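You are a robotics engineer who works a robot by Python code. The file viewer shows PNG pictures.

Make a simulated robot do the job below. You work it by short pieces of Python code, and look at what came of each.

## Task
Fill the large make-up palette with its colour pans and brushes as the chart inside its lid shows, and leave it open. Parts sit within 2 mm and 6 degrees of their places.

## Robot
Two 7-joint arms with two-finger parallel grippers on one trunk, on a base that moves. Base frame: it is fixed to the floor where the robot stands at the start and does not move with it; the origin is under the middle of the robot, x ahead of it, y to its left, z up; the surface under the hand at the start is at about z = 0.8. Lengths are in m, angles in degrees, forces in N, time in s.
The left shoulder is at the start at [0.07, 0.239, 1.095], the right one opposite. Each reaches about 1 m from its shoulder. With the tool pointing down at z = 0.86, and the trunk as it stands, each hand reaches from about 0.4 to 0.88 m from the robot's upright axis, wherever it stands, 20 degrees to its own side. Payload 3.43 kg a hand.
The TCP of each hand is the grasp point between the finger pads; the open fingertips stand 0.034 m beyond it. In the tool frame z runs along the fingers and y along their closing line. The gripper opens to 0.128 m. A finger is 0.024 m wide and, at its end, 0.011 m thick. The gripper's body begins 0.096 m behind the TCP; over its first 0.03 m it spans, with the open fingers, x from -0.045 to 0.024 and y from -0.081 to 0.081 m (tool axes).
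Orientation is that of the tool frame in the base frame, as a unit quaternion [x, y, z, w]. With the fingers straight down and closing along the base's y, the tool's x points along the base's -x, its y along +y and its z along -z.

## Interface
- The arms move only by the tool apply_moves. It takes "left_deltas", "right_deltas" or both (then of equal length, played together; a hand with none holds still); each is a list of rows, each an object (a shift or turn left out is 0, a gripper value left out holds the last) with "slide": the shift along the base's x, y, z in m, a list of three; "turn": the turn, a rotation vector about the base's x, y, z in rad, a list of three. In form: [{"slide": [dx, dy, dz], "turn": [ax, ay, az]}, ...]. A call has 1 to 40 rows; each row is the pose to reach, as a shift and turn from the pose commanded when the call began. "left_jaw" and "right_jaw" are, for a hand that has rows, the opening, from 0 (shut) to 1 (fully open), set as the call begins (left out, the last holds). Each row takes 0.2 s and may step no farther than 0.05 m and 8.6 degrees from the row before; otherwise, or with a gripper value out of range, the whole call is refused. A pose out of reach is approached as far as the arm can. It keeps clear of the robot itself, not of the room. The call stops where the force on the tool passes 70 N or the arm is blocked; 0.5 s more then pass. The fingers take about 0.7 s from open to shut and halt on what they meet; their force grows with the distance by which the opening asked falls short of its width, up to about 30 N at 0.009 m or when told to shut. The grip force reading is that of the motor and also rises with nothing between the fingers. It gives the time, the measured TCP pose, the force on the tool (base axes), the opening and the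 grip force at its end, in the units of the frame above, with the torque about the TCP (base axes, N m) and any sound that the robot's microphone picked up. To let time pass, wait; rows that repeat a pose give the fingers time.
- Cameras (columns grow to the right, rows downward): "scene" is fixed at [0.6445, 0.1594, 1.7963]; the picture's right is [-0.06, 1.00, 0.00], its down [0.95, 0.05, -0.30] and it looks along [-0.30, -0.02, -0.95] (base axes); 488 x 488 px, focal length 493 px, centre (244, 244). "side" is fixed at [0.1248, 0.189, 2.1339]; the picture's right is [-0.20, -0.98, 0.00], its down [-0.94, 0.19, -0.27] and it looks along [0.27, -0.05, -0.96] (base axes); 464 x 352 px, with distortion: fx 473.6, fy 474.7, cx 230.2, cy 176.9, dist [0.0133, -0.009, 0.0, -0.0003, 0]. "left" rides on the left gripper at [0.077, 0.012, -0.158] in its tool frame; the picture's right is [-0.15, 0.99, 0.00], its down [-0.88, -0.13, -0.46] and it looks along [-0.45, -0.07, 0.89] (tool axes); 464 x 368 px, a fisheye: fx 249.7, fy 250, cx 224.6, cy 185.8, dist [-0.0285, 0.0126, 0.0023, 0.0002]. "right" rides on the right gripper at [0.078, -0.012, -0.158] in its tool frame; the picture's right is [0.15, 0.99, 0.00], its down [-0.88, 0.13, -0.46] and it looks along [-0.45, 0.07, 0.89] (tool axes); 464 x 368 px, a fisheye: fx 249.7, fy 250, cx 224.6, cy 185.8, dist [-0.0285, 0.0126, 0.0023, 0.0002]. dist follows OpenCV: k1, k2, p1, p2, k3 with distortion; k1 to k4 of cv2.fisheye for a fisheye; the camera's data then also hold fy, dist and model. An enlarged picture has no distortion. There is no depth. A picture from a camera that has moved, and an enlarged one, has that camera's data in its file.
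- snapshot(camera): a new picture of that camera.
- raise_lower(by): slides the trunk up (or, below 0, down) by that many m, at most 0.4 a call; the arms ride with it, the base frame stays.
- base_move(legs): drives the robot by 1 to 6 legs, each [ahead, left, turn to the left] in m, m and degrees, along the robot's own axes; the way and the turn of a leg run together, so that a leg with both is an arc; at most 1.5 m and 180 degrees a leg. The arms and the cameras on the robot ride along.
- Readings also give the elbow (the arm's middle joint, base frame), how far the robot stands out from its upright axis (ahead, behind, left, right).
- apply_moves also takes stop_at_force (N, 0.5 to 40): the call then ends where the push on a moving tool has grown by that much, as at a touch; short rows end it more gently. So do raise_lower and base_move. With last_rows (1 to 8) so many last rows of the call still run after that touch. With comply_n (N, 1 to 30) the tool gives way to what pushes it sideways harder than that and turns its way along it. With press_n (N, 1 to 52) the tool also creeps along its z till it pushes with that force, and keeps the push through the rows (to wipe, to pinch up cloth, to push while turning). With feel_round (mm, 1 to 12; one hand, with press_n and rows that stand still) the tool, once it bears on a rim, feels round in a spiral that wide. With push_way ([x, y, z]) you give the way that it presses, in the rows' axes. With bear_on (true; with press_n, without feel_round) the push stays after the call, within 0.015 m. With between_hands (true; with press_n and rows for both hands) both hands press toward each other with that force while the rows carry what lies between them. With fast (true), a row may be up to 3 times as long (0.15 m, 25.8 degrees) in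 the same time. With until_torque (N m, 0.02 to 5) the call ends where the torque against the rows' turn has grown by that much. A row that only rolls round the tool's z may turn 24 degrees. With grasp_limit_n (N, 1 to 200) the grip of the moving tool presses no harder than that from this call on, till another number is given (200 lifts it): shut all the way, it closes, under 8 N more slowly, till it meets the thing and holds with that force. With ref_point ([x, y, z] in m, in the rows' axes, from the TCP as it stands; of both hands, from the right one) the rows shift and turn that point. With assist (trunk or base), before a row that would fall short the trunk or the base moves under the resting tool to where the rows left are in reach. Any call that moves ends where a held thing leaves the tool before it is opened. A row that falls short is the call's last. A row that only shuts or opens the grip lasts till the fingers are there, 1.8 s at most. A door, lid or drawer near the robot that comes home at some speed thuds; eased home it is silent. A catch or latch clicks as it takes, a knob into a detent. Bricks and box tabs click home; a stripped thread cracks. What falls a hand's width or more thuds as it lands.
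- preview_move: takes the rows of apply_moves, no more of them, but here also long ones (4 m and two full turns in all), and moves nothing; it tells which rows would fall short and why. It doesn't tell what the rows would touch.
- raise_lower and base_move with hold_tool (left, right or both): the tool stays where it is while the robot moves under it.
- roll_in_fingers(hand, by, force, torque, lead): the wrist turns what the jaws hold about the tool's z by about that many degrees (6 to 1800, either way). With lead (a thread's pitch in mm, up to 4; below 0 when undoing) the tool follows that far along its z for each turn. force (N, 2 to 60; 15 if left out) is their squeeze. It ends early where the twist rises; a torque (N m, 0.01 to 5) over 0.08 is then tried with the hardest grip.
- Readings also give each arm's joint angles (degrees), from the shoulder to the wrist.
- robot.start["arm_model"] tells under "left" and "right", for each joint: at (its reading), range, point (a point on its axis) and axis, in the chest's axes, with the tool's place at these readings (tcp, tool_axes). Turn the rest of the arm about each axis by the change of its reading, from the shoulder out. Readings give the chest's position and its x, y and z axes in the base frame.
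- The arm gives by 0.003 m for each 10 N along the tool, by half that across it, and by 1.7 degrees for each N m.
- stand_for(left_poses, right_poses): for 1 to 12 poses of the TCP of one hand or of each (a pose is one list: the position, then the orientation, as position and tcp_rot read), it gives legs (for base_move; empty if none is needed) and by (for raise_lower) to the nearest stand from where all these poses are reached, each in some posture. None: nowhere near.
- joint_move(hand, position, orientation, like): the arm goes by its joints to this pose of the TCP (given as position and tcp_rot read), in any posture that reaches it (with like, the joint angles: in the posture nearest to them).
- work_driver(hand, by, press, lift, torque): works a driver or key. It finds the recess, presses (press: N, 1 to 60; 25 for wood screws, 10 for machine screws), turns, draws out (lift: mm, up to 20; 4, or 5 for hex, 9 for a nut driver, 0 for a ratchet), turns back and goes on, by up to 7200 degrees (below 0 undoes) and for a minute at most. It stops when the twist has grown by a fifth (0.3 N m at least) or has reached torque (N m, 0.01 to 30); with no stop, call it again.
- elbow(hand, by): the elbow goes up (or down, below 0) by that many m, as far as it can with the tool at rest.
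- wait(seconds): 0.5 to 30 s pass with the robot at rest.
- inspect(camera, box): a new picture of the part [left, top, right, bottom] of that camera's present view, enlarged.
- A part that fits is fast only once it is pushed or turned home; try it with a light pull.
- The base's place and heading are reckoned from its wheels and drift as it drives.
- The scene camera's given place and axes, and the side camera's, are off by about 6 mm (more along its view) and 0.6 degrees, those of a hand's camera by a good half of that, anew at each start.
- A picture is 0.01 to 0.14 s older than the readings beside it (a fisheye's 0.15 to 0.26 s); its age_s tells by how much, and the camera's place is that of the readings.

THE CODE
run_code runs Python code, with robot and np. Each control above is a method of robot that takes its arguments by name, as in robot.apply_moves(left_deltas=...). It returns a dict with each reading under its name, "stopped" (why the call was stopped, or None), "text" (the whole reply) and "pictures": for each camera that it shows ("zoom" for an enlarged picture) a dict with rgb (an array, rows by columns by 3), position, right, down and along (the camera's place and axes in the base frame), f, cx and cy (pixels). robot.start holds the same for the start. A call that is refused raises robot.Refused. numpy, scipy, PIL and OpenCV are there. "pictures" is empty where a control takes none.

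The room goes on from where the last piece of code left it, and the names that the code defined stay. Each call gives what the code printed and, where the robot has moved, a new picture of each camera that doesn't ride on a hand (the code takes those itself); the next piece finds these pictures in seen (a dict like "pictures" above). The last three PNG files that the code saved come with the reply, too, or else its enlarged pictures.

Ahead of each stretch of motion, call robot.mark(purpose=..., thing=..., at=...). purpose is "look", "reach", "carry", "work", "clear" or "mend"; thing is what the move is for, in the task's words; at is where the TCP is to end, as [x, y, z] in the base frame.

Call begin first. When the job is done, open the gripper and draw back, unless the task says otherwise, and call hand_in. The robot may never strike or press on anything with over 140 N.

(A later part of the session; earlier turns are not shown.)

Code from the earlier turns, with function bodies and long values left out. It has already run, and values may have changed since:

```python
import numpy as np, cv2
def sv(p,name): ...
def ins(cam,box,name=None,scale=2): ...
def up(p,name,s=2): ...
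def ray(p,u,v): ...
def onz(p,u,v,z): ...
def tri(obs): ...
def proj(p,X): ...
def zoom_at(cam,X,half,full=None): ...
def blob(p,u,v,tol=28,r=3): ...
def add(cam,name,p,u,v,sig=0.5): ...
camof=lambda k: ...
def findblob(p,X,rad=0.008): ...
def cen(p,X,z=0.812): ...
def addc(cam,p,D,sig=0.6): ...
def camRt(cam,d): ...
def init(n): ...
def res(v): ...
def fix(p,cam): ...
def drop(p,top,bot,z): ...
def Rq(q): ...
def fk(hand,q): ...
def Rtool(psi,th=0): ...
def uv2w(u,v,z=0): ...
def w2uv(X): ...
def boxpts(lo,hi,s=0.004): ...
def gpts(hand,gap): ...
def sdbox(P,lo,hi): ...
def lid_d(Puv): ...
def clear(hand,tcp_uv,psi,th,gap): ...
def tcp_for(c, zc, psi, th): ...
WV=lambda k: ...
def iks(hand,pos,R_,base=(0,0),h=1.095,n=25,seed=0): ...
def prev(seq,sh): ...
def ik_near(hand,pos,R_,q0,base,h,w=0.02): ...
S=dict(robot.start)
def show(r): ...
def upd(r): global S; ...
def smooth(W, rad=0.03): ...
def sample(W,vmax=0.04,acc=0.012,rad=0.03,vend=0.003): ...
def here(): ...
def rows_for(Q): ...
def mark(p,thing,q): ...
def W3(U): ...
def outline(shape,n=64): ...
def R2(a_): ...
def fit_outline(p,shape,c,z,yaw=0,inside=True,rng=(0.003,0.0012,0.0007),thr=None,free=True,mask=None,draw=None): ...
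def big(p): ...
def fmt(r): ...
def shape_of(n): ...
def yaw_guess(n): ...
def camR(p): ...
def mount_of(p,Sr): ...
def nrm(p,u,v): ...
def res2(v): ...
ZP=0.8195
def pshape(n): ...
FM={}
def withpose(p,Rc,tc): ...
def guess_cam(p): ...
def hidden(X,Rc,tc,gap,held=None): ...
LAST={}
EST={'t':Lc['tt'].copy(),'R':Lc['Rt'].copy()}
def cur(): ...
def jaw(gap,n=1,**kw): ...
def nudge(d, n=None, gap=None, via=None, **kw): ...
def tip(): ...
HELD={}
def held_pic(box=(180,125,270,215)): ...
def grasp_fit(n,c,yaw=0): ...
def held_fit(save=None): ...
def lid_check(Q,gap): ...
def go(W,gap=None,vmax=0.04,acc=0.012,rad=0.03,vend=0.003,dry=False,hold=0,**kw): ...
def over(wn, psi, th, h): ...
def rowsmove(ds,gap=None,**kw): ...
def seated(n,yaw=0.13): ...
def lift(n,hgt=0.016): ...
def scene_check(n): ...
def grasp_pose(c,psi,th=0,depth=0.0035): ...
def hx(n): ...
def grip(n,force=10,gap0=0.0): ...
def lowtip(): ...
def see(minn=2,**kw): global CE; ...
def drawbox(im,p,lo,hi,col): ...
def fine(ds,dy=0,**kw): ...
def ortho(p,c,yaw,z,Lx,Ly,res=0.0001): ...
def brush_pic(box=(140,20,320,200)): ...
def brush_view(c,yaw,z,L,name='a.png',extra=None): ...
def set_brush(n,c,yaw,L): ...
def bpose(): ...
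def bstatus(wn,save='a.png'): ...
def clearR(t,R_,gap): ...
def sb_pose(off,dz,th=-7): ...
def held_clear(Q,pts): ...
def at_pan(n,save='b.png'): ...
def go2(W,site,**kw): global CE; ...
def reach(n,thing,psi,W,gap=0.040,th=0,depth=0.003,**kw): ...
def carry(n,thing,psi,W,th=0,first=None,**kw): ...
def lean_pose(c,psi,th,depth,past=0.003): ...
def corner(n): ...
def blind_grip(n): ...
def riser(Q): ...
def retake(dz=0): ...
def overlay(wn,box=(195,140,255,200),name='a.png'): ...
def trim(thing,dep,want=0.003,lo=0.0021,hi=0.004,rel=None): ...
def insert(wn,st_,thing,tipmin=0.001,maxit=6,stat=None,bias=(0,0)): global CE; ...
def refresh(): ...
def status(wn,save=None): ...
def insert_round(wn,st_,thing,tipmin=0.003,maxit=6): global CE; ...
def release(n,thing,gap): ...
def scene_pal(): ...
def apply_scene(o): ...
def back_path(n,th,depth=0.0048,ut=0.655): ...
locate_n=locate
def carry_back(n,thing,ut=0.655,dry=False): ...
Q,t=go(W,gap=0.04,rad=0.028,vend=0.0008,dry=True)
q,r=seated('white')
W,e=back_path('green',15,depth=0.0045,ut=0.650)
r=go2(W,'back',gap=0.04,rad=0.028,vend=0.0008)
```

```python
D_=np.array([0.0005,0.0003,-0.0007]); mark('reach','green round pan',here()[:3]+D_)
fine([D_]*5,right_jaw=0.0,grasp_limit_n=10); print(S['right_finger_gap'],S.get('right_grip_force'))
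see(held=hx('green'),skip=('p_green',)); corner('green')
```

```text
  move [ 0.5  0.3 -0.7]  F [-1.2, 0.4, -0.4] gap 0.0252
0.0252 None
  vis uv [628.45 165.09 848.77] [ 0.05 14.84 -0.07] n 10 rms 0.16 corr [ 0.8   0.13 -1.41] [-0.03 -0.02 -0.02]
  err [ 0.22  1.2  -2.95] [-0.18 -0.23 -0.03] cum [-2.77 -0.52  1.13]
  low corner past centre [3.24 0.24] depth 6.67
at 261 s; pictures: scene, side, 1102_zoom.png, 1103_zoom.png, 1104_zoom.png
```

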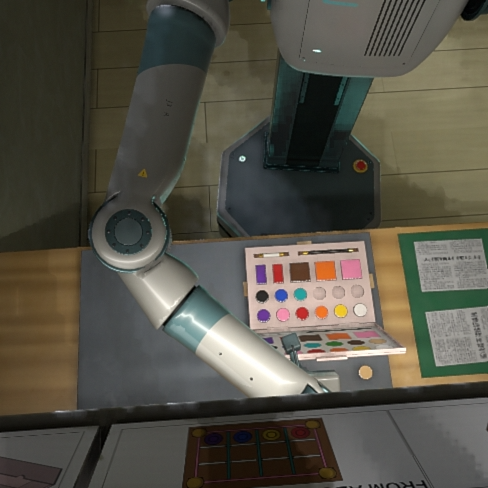

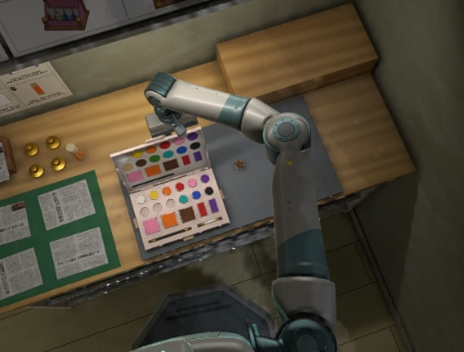

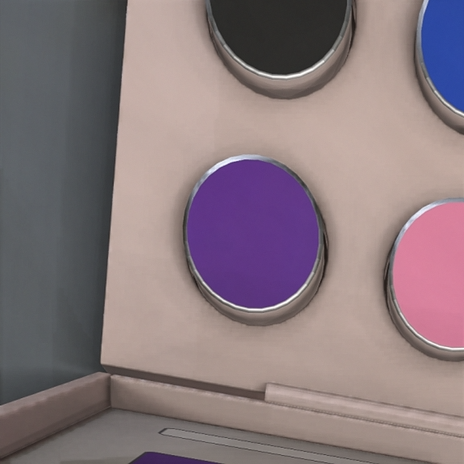

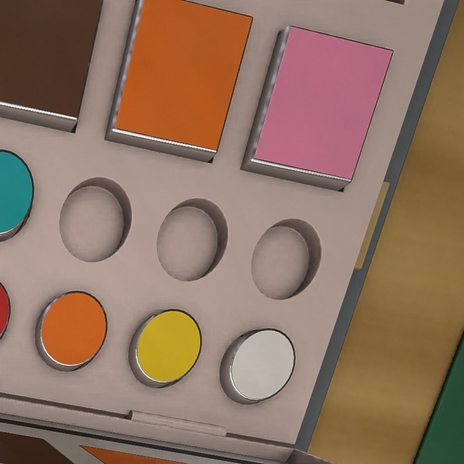

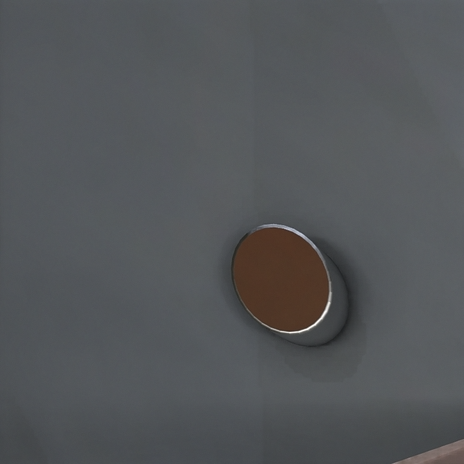

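```python
def set_held(n):
    f=FM.pop('p_'+n); h=here(); y=np.array([-np.sin(np.radians(h[3])),np.cos(np.radians(h[3]))]); c=f['c']+y*np.dot(tip()[:2]-f['c'],y)
    HELD.clear(); HELD.update(n=n,T=EST['R'].T@(uv2w(c[0],c[1],ZP)-EST['t']),dyaw=0.0,th=h[4]); print(HELD)
set_held('green'); locate=locate_n
def carry_back(n,thing,ut=0.655,dry=False,hov=0.0028,dv=0.0005):
    h=here(); th=h[4]; e=over(n,0,th,hov); e[1]+=dv; ax=-Rtool(0,th)[:,2]; top=h[:3]+ax*(0.893-h[2])/ax[2]
    W=[[top[0],top[1],0.893,0,th],[ut,0.04,0.893,0,max(th,12)],[0.58,0.003,0.897,0,max(th,13)],[0.485,0.02,0.897,0,th],[e[0],e[1],e[2]+0.028,0,th],e]
    if dry: print(np.round(W,4)); Q,t=go(W,rad=0.026,vend=0.0006,dry=True); print(t,riser(Q)); return t
    mark('carry',thing,e); go2(W,'pal',rad=0.026,vend=0.0006,hold=1)
t=carry_back('green','green round pan',ut=0.65,dry=True)
if t.startswith('every row'):
    carry_back('green','green round pan',ut=0.65)
    see(held=hx('green'),skip=('w_green',)); print(retake()); st_=status('green','a.png'); print(lowtip()); overlay('green',name='b.png')
```

```text
{'n': 'green', 'T': array([-0.0072, -0.    ,  0.0284]), 'dyaw': 0.0, 'th': np.float64(14.837881801713218)}
[[ 0.6402  0.1651  0.893   0.     14.8379]
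 [ 0.65    0.04    0.893   0.     14.8379]
 [ 0.58    0.003   0.897   0.     14.8379]
 [ 0.485   0.02    0.897   0.     14.8379]
 [ 0.4789  0.2414  0.8908  0.     14.8379]
 [ 0.4789  0.2414  0.8628  0.     14.8379]]
  rows 19 lid clearance [31.4 17.9]
every row is in reach 48
  rows 20 lid clearance [31.4 17.9]
t=264.6 stop: None pos [0.4458 0.3046 0.861 ] uv [481.1 245.1 861. ] psi,th,roll [ 0.07 15.09  0.06] F [0.5, 0.5, -0.8] gap 0.0252 8.1 
   q [80.9, 17.1, -98.4, 100.8, 93.9, -84.2, 76.1] elb [0.4446, -0.0162, 1.1518] chest [-0.0346, 0.3187, 1.2214] []
  vis uv [479.26 240.62 863.96] [ 0.04 15.23 -0.13] n 11 rms 0.18 corr [-0.56 -0.32  1.97] [-0.08 -0.03  0.06]
  err [ 0.33 -0.75  1.19] [-0.18  0.37  0.07] cum [-1.97 -0.55  3.89]
(array([0.    , 0.0005]), 0, np.float64(0.003990766787785205))
  vis uv [479.27 240.64 863.98] [ 0.04 15.24 -0.14] n 11 rms 0.18 corr [-0.39 -0.19  1.5 ] [-0.1  -0.02  0.07]
  err [0.   0.01 0.02] [-0.01  0.01  0.  ] cum [-1.97 -0.54  3.91]
  held c=[478.58 240.42] yaw=0.01 grow=-0.00 n=64 rms=0.03 shift in hand [ 0. -0.] bottom over tray 4.01
  >> to well [0.01 0.45] yaw 0.00 bottom 4.01
0.005319096492894526
at 265 s; pictures: scene, side, a.png, b.png
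```

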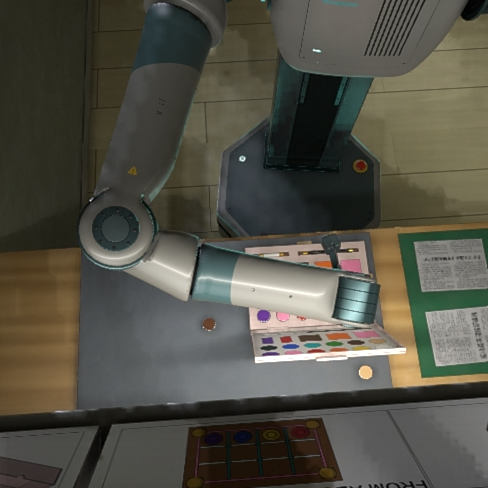

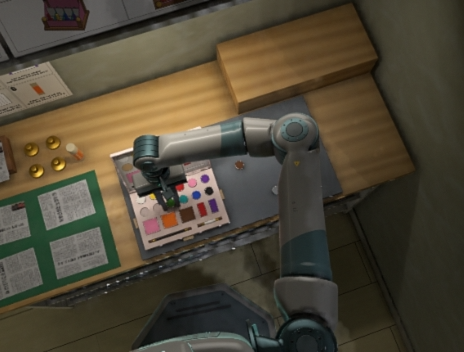

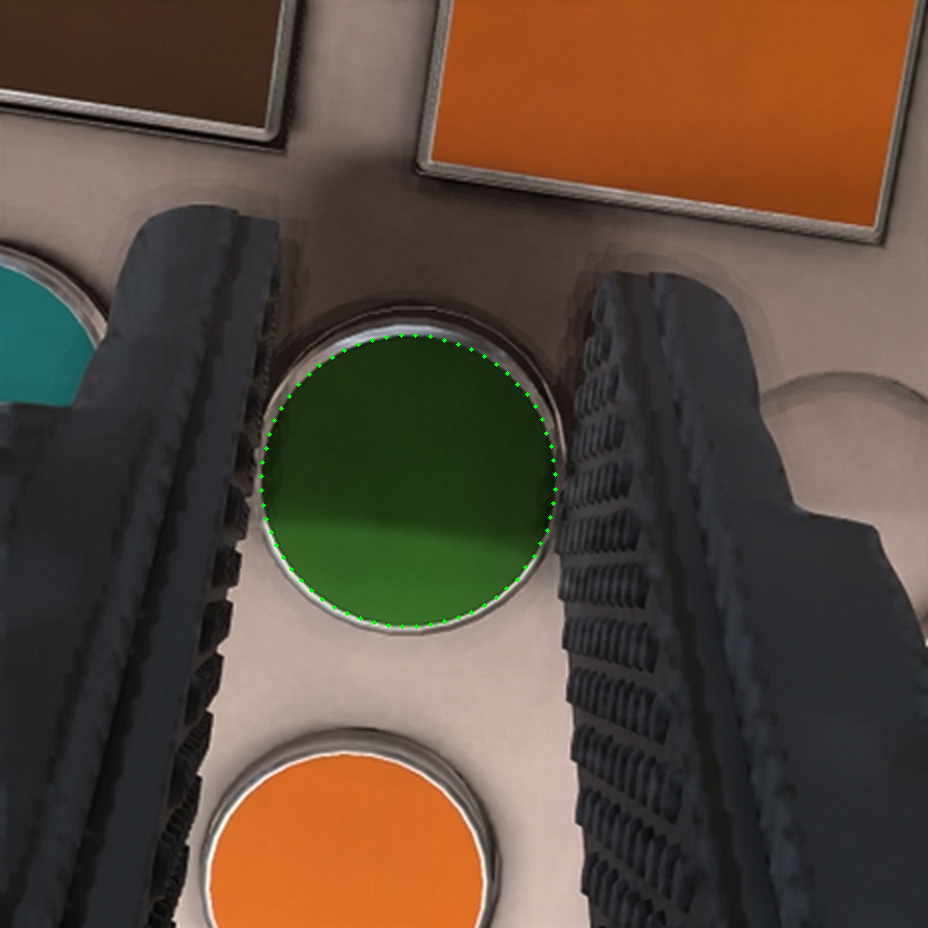

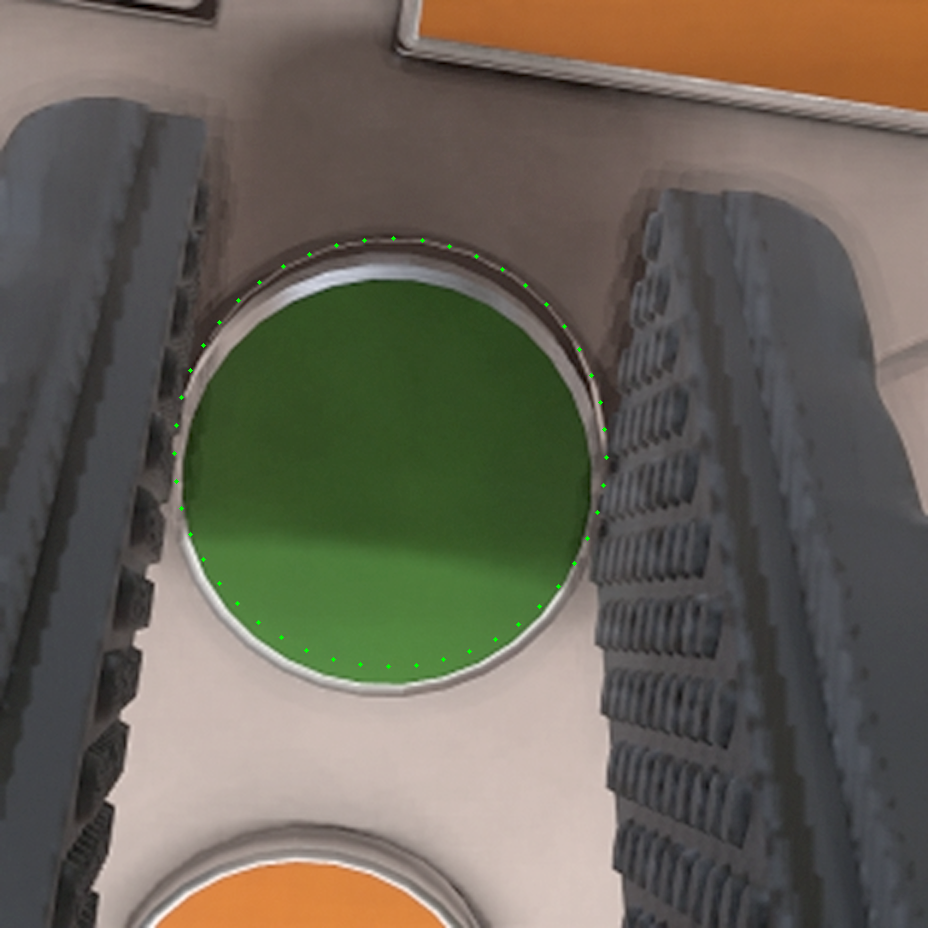

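```python
L=np.array([-0.0001,0.00025]); ds=[np.r_[L,-0.0012],np.r_[L,-0.0022],np.r_[L,-0.0031],np.r_[L,-0.0038]]
mark('carry','green round pan',here()[:3]+ds[-1]); r=fine(ds,stop_at_force=3); st_=status('green','a.png'); print(lowtip()); overlay('green',name='b.png')
```

```text
move [-0.1   0.25 -3.8 ]  F [0.5, -0.9, 1.3] gap 0.0252
  vis uv [479.05 241.47 858.58] [ 0.08 15.1  -0.08] n 11 rms 0.17 corr [ 0.31  1.72 -0.16] [-0.04 -0.   -0.05]
  err [-0.11  0.59 -1.6 ] [ 0.07 -0.13  0.03] cum [-2.08  0.05  2.31]
  held c=[478.44 241.29] yaw=0.08 grow=-0.00 n=64 rms=0.03 shift in hand [-0.    0.01] bottom over tray -1.39
  >> to well [ 0.15 -0.42] yaw 0.00 bottom -1.39
-7.302274648923746e-05
at 266 s; pictures: scene, side, a.png, b.png
```

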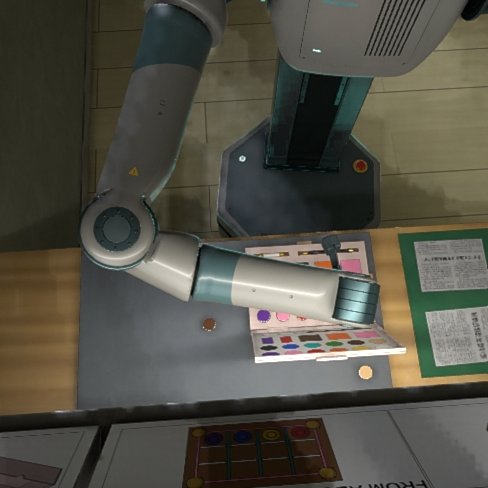

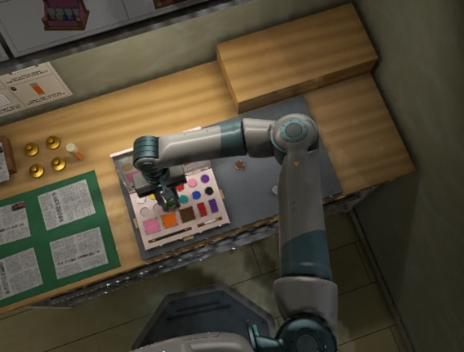

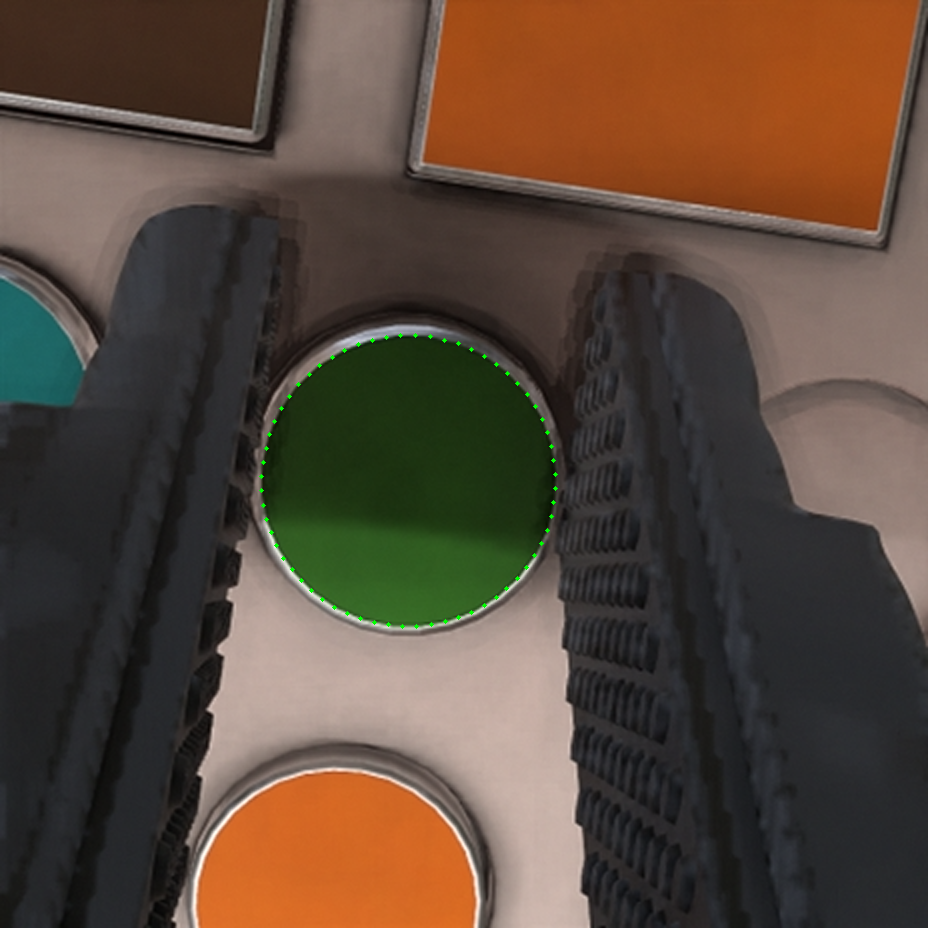

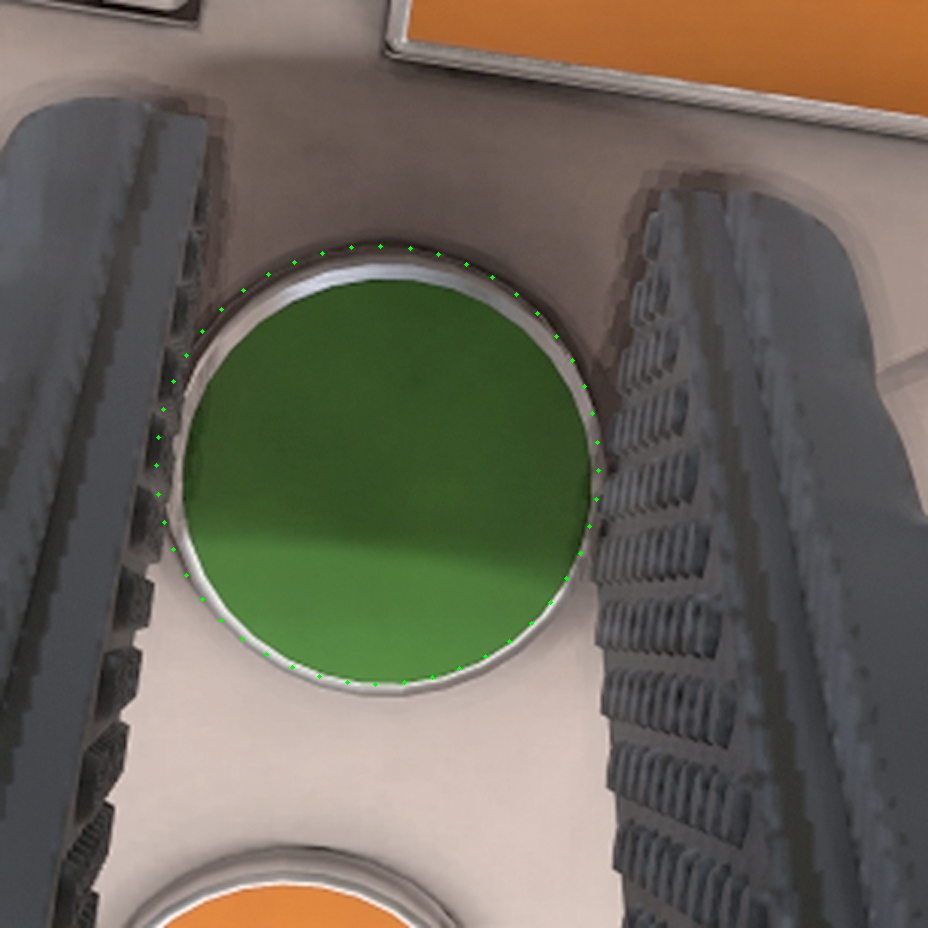

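```python
r=release('green','green round pan',0.0283)
if r['n']>50 and abs(r['grow'])<0.00013:
    lift('green round pan')
    h=here(); e=grasp_pose(FM['p_brown']['c'],0,0,0.003); scene_check('brown')
    W=[[h[0],h[1]-0.008,0.892,0,h[4]-1],[0.505,0.06,0.895,0,3],[e[0],e[1],0.888,0,0],e]
    Q,t=go(W,gap=0.04,rad=0.028,vend=0.0008,dry=True); print(t)
```

```text
t=266.3 stop: None pos [0.4454 0.3051 0.8576] uv [480.7 245.7 857.6] psi,th,roll [ 0.07 15.09  0.06] F [0.6, 0.2, 2.8] gap 0.0283 0.6 
   q [80.5, 16.9, -98.6, 100.5, 93.6, -84.0, 75.9] elb [0.4455, -0.0155, 1.1506] chest [-0.0338, 0.3187, 1.2214] []
  vis uv [479.12 241.29 857.84] [ 0.06 15.14 -0.12] n 11 rms 0.15 corr [ 0.31  1.05 -0.83] [-0.04 -0.   -0.07]
  err [ 0.07 -0.18 -0.74] [-0.04  0.03 -0.01] cum [-2.01 -0.13  1.57]
  refreshed s_orange [ 0.35 -0.23]
  seated green c=[478.42 241.13] yaw=0.11 grow=-0.03 n=64 rms=0.03 off [-0.17  0.26]
t=267.5 stop: None pos [0.4451 0.3057 0.873 ] uv [480.5 246.3 873. ] psi,th,roll [ 0.07 15.09  0.06] F [-0.3, 0.7, 0.1] gap 0.0282 0.0 
   q [81.6, 17.0, -97.7, 101.2, 94.7, -85.0, 76.5] elb [0.4457, -0.0151, 1.1602] chest [-0.0336, 0.3187, 1.2214] []
  scene brown (array([ 0.05, -0.13]), 64)
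  rows 11 lid clearance [36.9 43.7]
every row is in reach
at 267 s; pictures: scene, side, a.png
```

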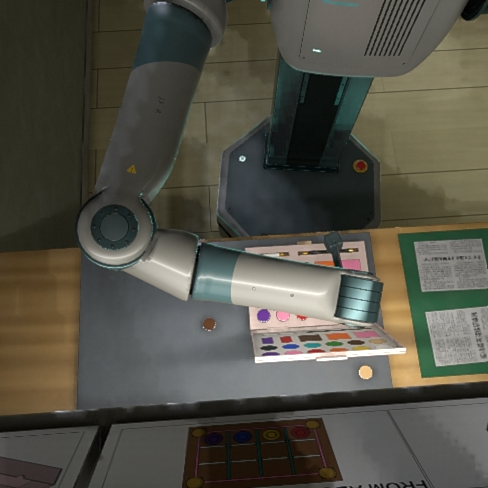

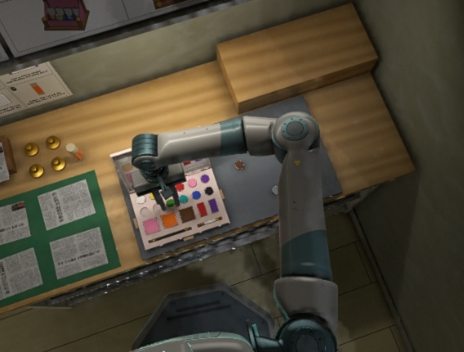

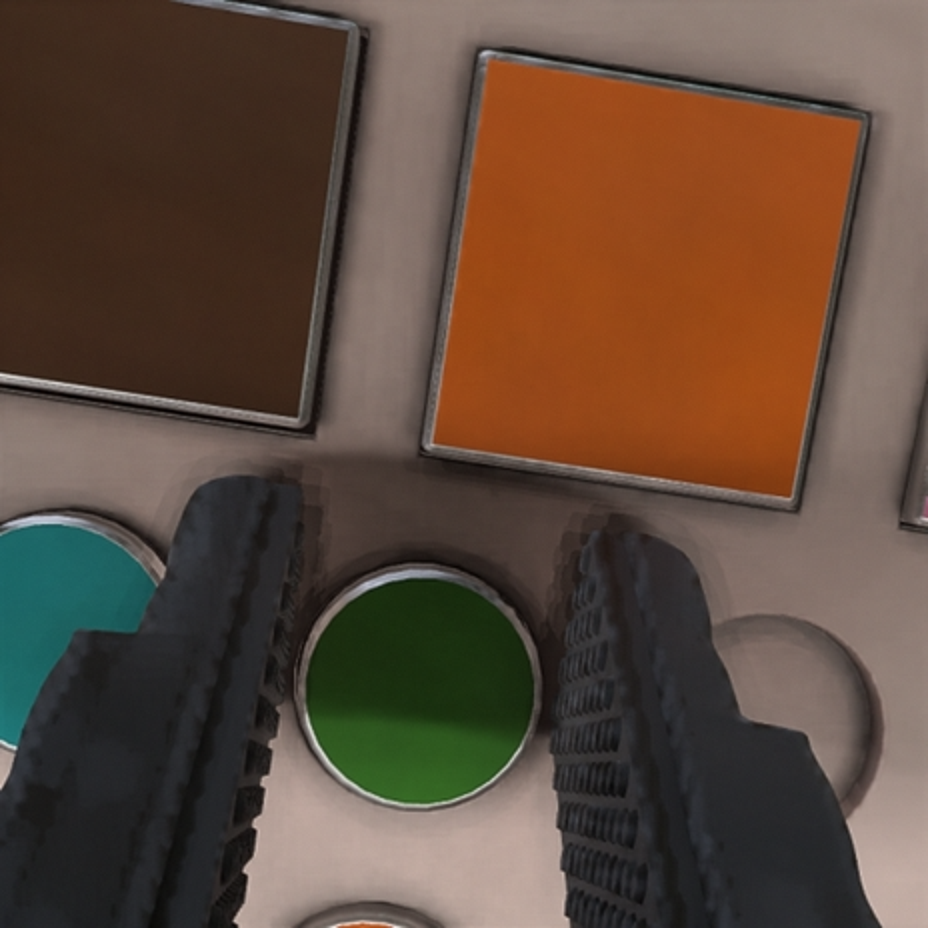

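```python
mark('reach','brown round pan',e); go2(W,'mat',gap=0.04,rad=0.028,vend=0.0008); r,rel,dep=at_pan('brown')
```

```text
rows 11 lid clearance [35.5 42.1]
t=270.0 stop: None pos [0.519  0.0931 0.85  ] uv [526.6  26.  850. ] psi,th,roll [ 0.22 -0.14  0.34] F [0.1, 0.7, -0.5] gap 0.0403 0.0 
   q [81.9, 44.0, -100.5, 109.1, 78.9, -76.3, 59.5] elb [0.3547, -0.1955, 1.1686] chest [-0.0353, 0.3161, 1.2237] []
  vis uv [524.47  20.77 850.11] [ 0.12 -0.07  0.32] n 11 rms 0.15 corr [ 0.02  0.06 -0.12] [-0.02 -0.05 -0.  ]
  err [-0.21  1.53 -0.39] [ 0.33 -0.03  0.12] cum [-3.21  0.03  1.81]
  pan c=[524.65  19.2 ] yaw=0.00 grow=-0.05 n=64 rms=0.01 rel tip [ 0.13 -1.75] depth 3.40
at 270 s; pictures: scene, side, b.png
```

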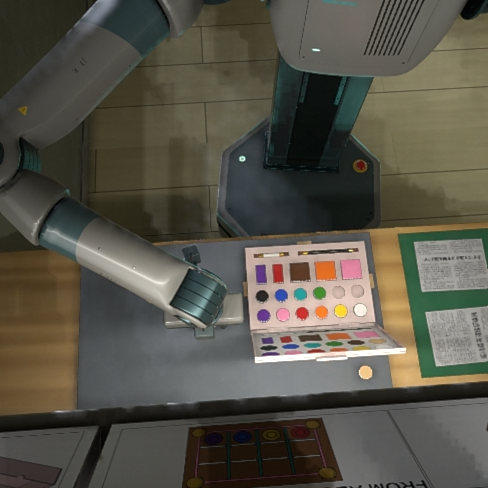

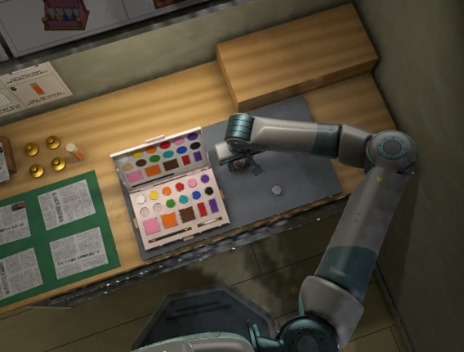

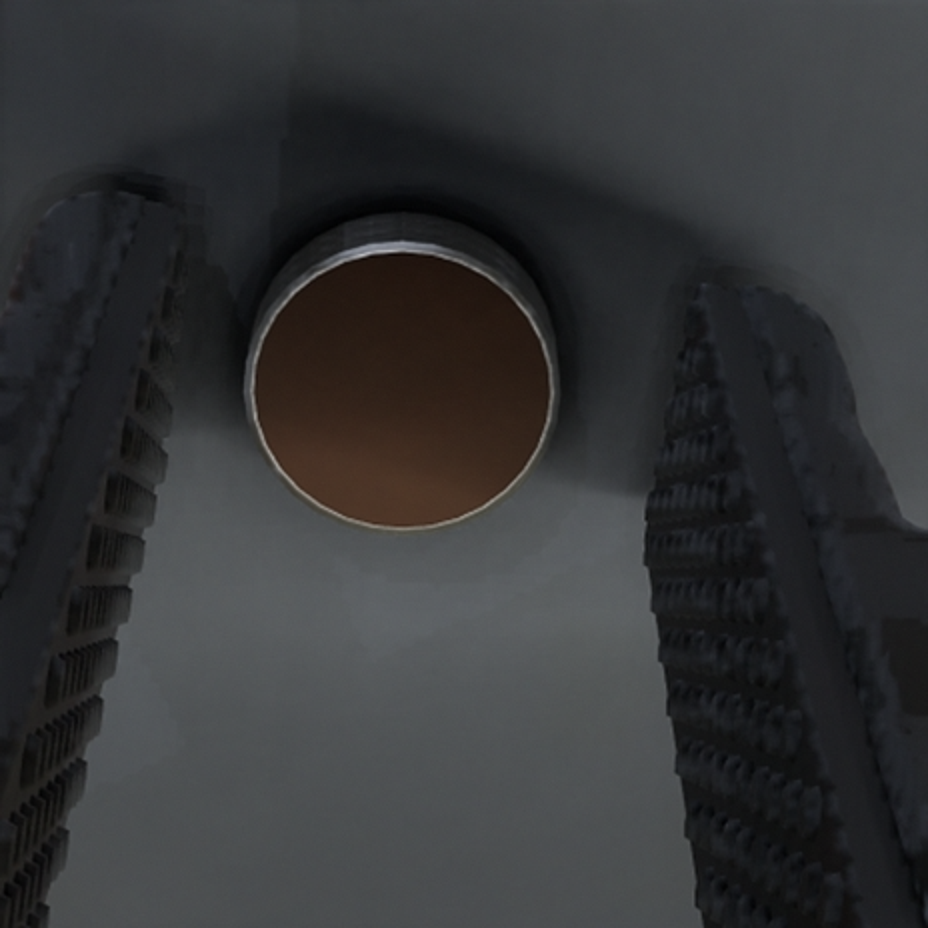

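```python
grip('brown',force=16)
st_=carry('brown','brown round pan',0,[[0.495,0.08,0.893,0,0]]); print(lowtip())
```

```text
t=271.2 stop: None pos [0.5188 0.0932 0.8503] uv [526.5  26.1 850.3] psi,th,roll [0.11 0.1  0.24] F [0.5, 0.3, 0.4] gap 0.025 13.6 
   q [81.9, 44.0, -100.4, 109.0, 79.1, -76.5, 59.4] elb [0.3604, -0.1963, 1.171] chest [-0.0352, 0.3162, 1.2237] []
  vis uv [524.2   20.53 849.95] [0.1  0.12 0.31] n 10 rms 0.17 corr [-1.73 -0.29 -0.79] [ 0.01 -0.05  0.03]
  err [-0.28 -0.23 -0.16] [-0.04  0.19 -0.03] cum [-3.49 -0.2   1.65]
  held c=[524.75  20.61] yaw=-0.03 grow=-0.01 n=64 rms=0.05 tool [-0.62 -0.09 30.45] dyaw -0.13
  rows 13 lid clearance [39.8 44.7]
t=273.9 stop: None pos [0.4398 0.3416 0.8618] uv [479.9 282.6 861.8] psi,th,roll [-0.01 -0.11 -0.01] F [-0.4, -0.3, 0.0] gap 0.025 13.7 
   q [80.3, 13.8, -98.7, 109.8, 76.9, -83.1, 90.3] elb [0.4491, 0.0067, 1.1482] chest [-0.0346, 0.3175, 1.2248] []
  vis uv [479.06 278.97 864.15] [-0.03 -0.03 -0.26] n 12 rms 0.10 corr [ 1.37 -0.3   1.42] [-0.1  -0.03 -0.11]
  err [ 1.02 -0.05  0.8 ] [-0.25 -0.06 -0.03] cum [-1.28  0.15  3.5 ]
  held c=[479.73 278.69] yaw=-0.15 grow=-0.01 n=64 rms=0.03 shift in hand [ 0.03 -0.04] bottom over tray 3.00
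  >> to well [-1.07  0.23] yaw 0.00 bottom 3.00
0.0074446802093416364
at 274 s; pictures: scene, side, a.png
```

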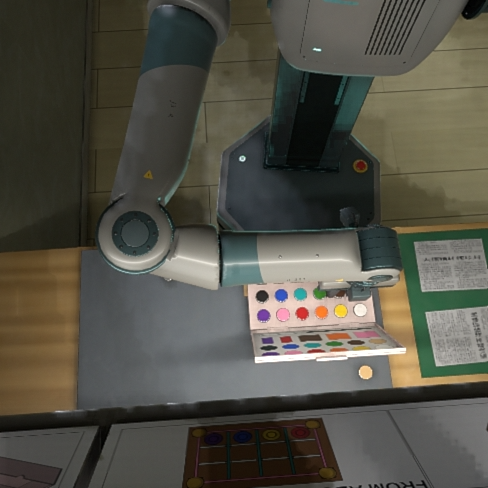

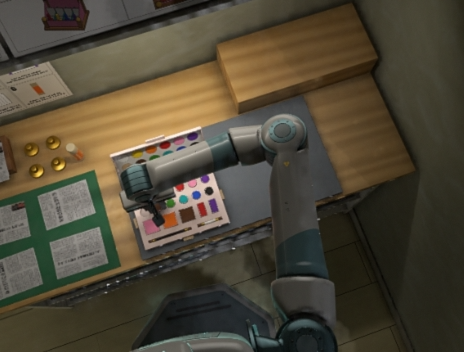

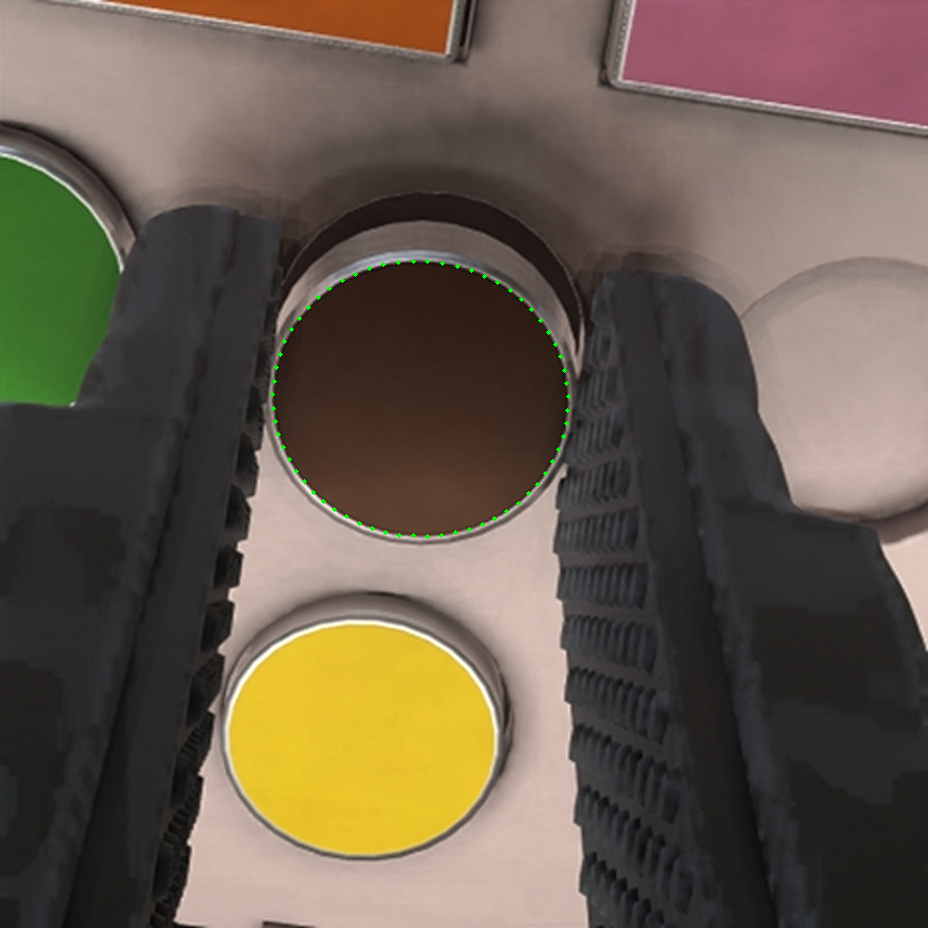

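```python
D=np.array([-0.00075,0.0003,-0.0012]); mark('carry','brown round pan',here()[:3]+D); fine([D*0.6,D,D]); st_=status('brown')
ok=insert_round('brown',st_,'brown round pan',tipmin=0.0015,maxit=2); print(ok); held_fit('a.png')
```

```text
move [-0.75  0.3  -1.2 ]  F [-0.6, -0.3, -0.5] gap 0.025
  vis uv [478.77 278.99 861.31] [-0.05 -0.08 -0.24] n 12 rms 0.11 corr [-0.82 -0.59  0.86] [ 0.    0.01 -0.08]
  err [ 0.45 -0.28 -1.64] [ 0.03 -0.05 -0.02] cum [-0.83 -0.13  1.87]
  held c=[479.45 278.73] yaw=-0.15 grow=0.00 n=64 rms=0.03 shift in hand [ 0.02 -0.04] bottom over tray 0.17
  >> to well [-0.79  0.2 ] yaw 0.00 bottom 0.17
  move [-0.42  0.12  0.  ]  F [0.0, -0.8, 0.6] gap 0.025
  vis uv [477.95 278.83 861.2 ] [-0.03 -0.13 -0.21] n 12 rms 0.08 corr [ 1.18 -0.03 -1.94] [-0.03 -0.   -0.07]
  err [-0.4  -0.28 -0.11] [ 0.03 -0.05  0.02] cum [-1.23 -0.41  1.76]
  held c=[478.66 278.58] yaw=-0.17 grow=0.00 n=64 rms=0.04 shift in hand [ 0.03 -0.04] bottom over tray 0.06
  >> to well [-0.    0.35] yaw 0.00 bottom 0.06
  move [-0.    0.21 -3.54]  F [0.9, -1.5, 0.7] gap 0.025
  vis uv [477.97 279.68 859.79] [-0.03 -0.13 -0.25] n 12 rms 0.07 corr [-0.63 -0.98  0.74] [-0.02 -0.03 -0.01]
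  err [0.02 0.64 2.13] [-0.03 -0.01 -0.01] cum [-1.21  0.23  3.88]
  held c=[478.68 279.4 ] yaw=-0.16 grow=0.00 n=64 rms=0.04 shift in hand [ 0.02 -0.05] bottom over tray -1.36
  >> to well [-0.02 -0.48] yaw 0.00 bottom -1.36
  IN, bottom -1.36 tip 3.06
True
  held c=[478.67 279.4 ] yaw=-0.15 grow=0.00 n=64 rms=0.04 shift in hand [ 0.02 -0.05] bottom over tray -1.36
at 277 s; pictures: scene, side, a.png
```

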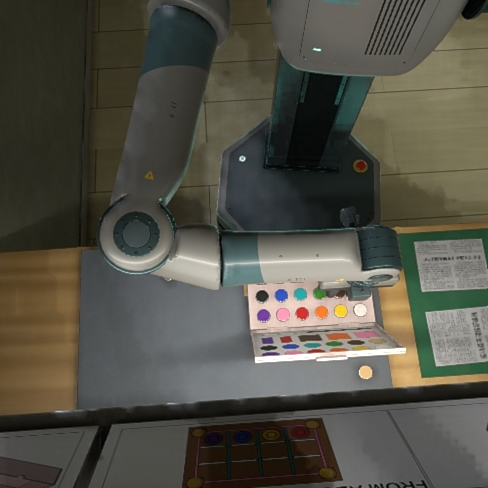

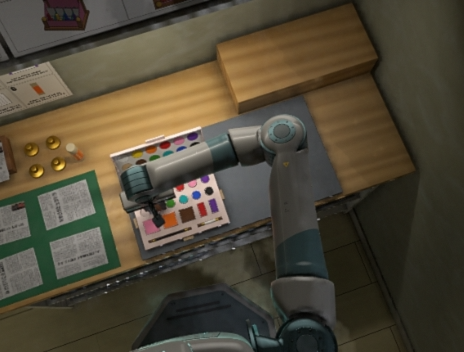

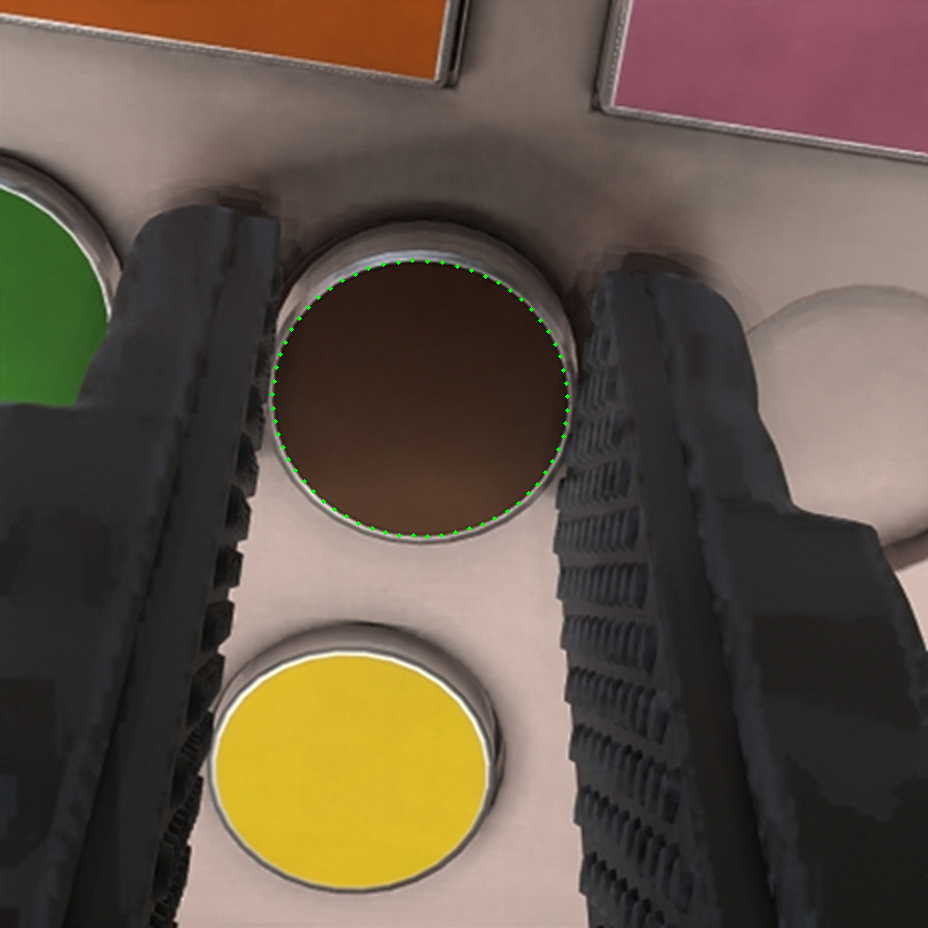

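```python
r=release('brown','brown round pan',0.0281)
if r['n']>50 and abs(r['grow'])<0.00013:
    lift('brown round pan')
    W,e=back_path('tan',12,depth=0.004,ut=0.655); W[2][1]=0.003; W[2][4]=13; print(np.round(W,4))
    Q,t=go(W,gap=0.04,rad=0.028,vend=0.0008,dry=True); print(t,riser(Q)); scene_check('tan')
    for q in Q[-10:]: print(np.round(q,3),np.round(np.array(clear('right',q[:3],q[3],q[4],0.04))*1000,1))
```

```text
t=277.5 stop: None pos [0.4386 0.3423 0.8583] uv [478.8 283.4 858.3] psi,th,roll [ 0.11 -0.13  0.22] F [0.4, -0.4, -0.3] gap 0.0285 0.1 
   q [79.8, 14.0, -98.8, 109.9, 76.5, -82.7, 90.2] elb [0.4506, 0.0081, 1.1454] chest [-0.0346, 0.3178, 1.2248] []
  vis uv [477.65 278.98 858.48] [ 0.04 -0.11  0.23] n 12 rms 0.10 corr [ 0.25  0.14 -1.33] [ 0.   -0.02  0.02]
  err [-0.32 -0.69 -1.31] [0.47 0.08 0.07] cum [-1.53 -0.46  2.57]
  seated brown c=[478.67 279.43] yaw=0.14 grow=-0.04 n=64 rms=0.03 off [0.01 0.5 ]
t=278.7 stop: None pos [0.438  0.3425 0.873 ] uv [478.2 283.7 873. ] psi,th,roll [ 0.11 -0.13  0.22] F [0.6, -0.2, 0.1] gap 0.0285 0.1 
   q [81.8, 14.0, -98.5, 110.9, 78.4, -82.9, 90.9] elb [0.4488, 0.0072, 1.1605] chest [-0.0356, 0.3184, 1.2233] []
[[ 0.4776  0.271   0.892   0.     -0.113 ]
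 [ 0.485   0.02    0.897   0.      3.    ]
 [ 0.58    0.003   0.897   0.     13.    ]
 [ 0.655   0.04    0.893   0.     12.    ]
 [ 0.6429  0.3132  0.893   0.     12.    ]
 [ 0.634   0.3132  0.8513  0.     12.    ]]
  rows 23 lid clearance [30.6 16.5]
every row is in reach 48
  scene tan (array([-0.07, -0.14]), 49)
[ 0.653  0.093  0.893  0.    12.   ] [42.6 38.8]
[ 0.651  0.132  0.893  0.    12.   ] [40.9 28.7]
[ 0.649  0.171  0.893  0.    12.   ] [36.3 27. ]
[ 0.647  0.21   0.893  0.    12.   ] [34.6 25.4]
[ 0.646  0.248  0.893  0.    12.   ] [32.9 23.7]
[ 0.644  0.287  0.893  0.    12.   ] [31.2 22.1]
[ 0.64   0.311  0.881  0.    12.   ] [33.2 17.2]
[ 0.636  0.313  0.862  0.    12.   ] [33.4 17.2]
[ 0.634  0.313  0.852  0.    12.   ] [35.2 17.1]
[ 0.634  0.313  0.851  0.    12.   ] [35.4 17.2]
at 279 s; pictures: scene, side, a.png
```

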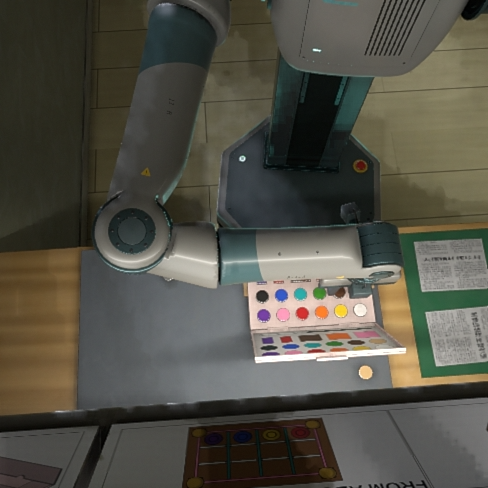

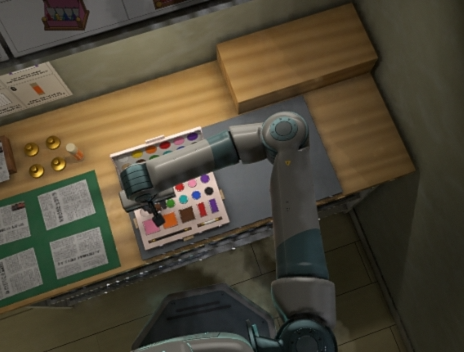

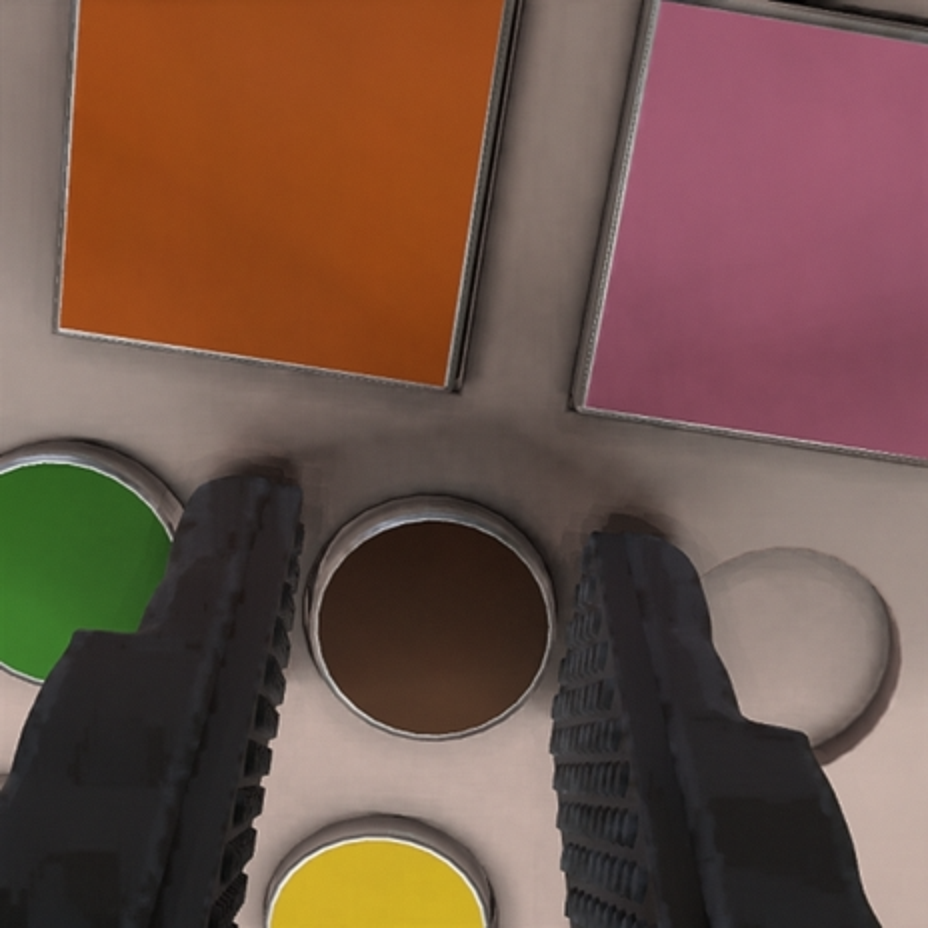

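```python
mark('reach','tan round pan',e); r=go2(W,'back',gap=0.04,rad=0.028,vend=0.0008)
locate=locate_w; see(); corner('tan'); up(LAST['full'],'b.png')
```

```text
rows 23 lid clearance [31.5 17.4]
t=283.7 stop: None pos [0.5916 0.3984 0.8499] uv [637.7 319.5 849.9] psi,th,roll [ 0.13 11.63 -0.16] F [0.0, -0.2, -0.6] gap 0.0396 0.1 
   q [81.0, -2.0, -97.8, 59.2, 95.3, -85.8, 53.6] elb [0.4526, 0.1253, 1.1516] chest [-0.0336, 0.3177, 1.223] []
  vis uv [635.84 313.75 850.43] [ 0.07 11.86 -0.24] n 6 rms 0.12 corr [-0.03  0.83 -0.22] [ 0.02  0.   -0.08]
  err [ 1.84  0.58 -0.82] [-0.22 -0.17  0.12] cum [-0.56  0.08  1.78]
  low corner past centre [4.93 0.44] depth 4.81
at 284 s; pictures: scene, side, b.png
```

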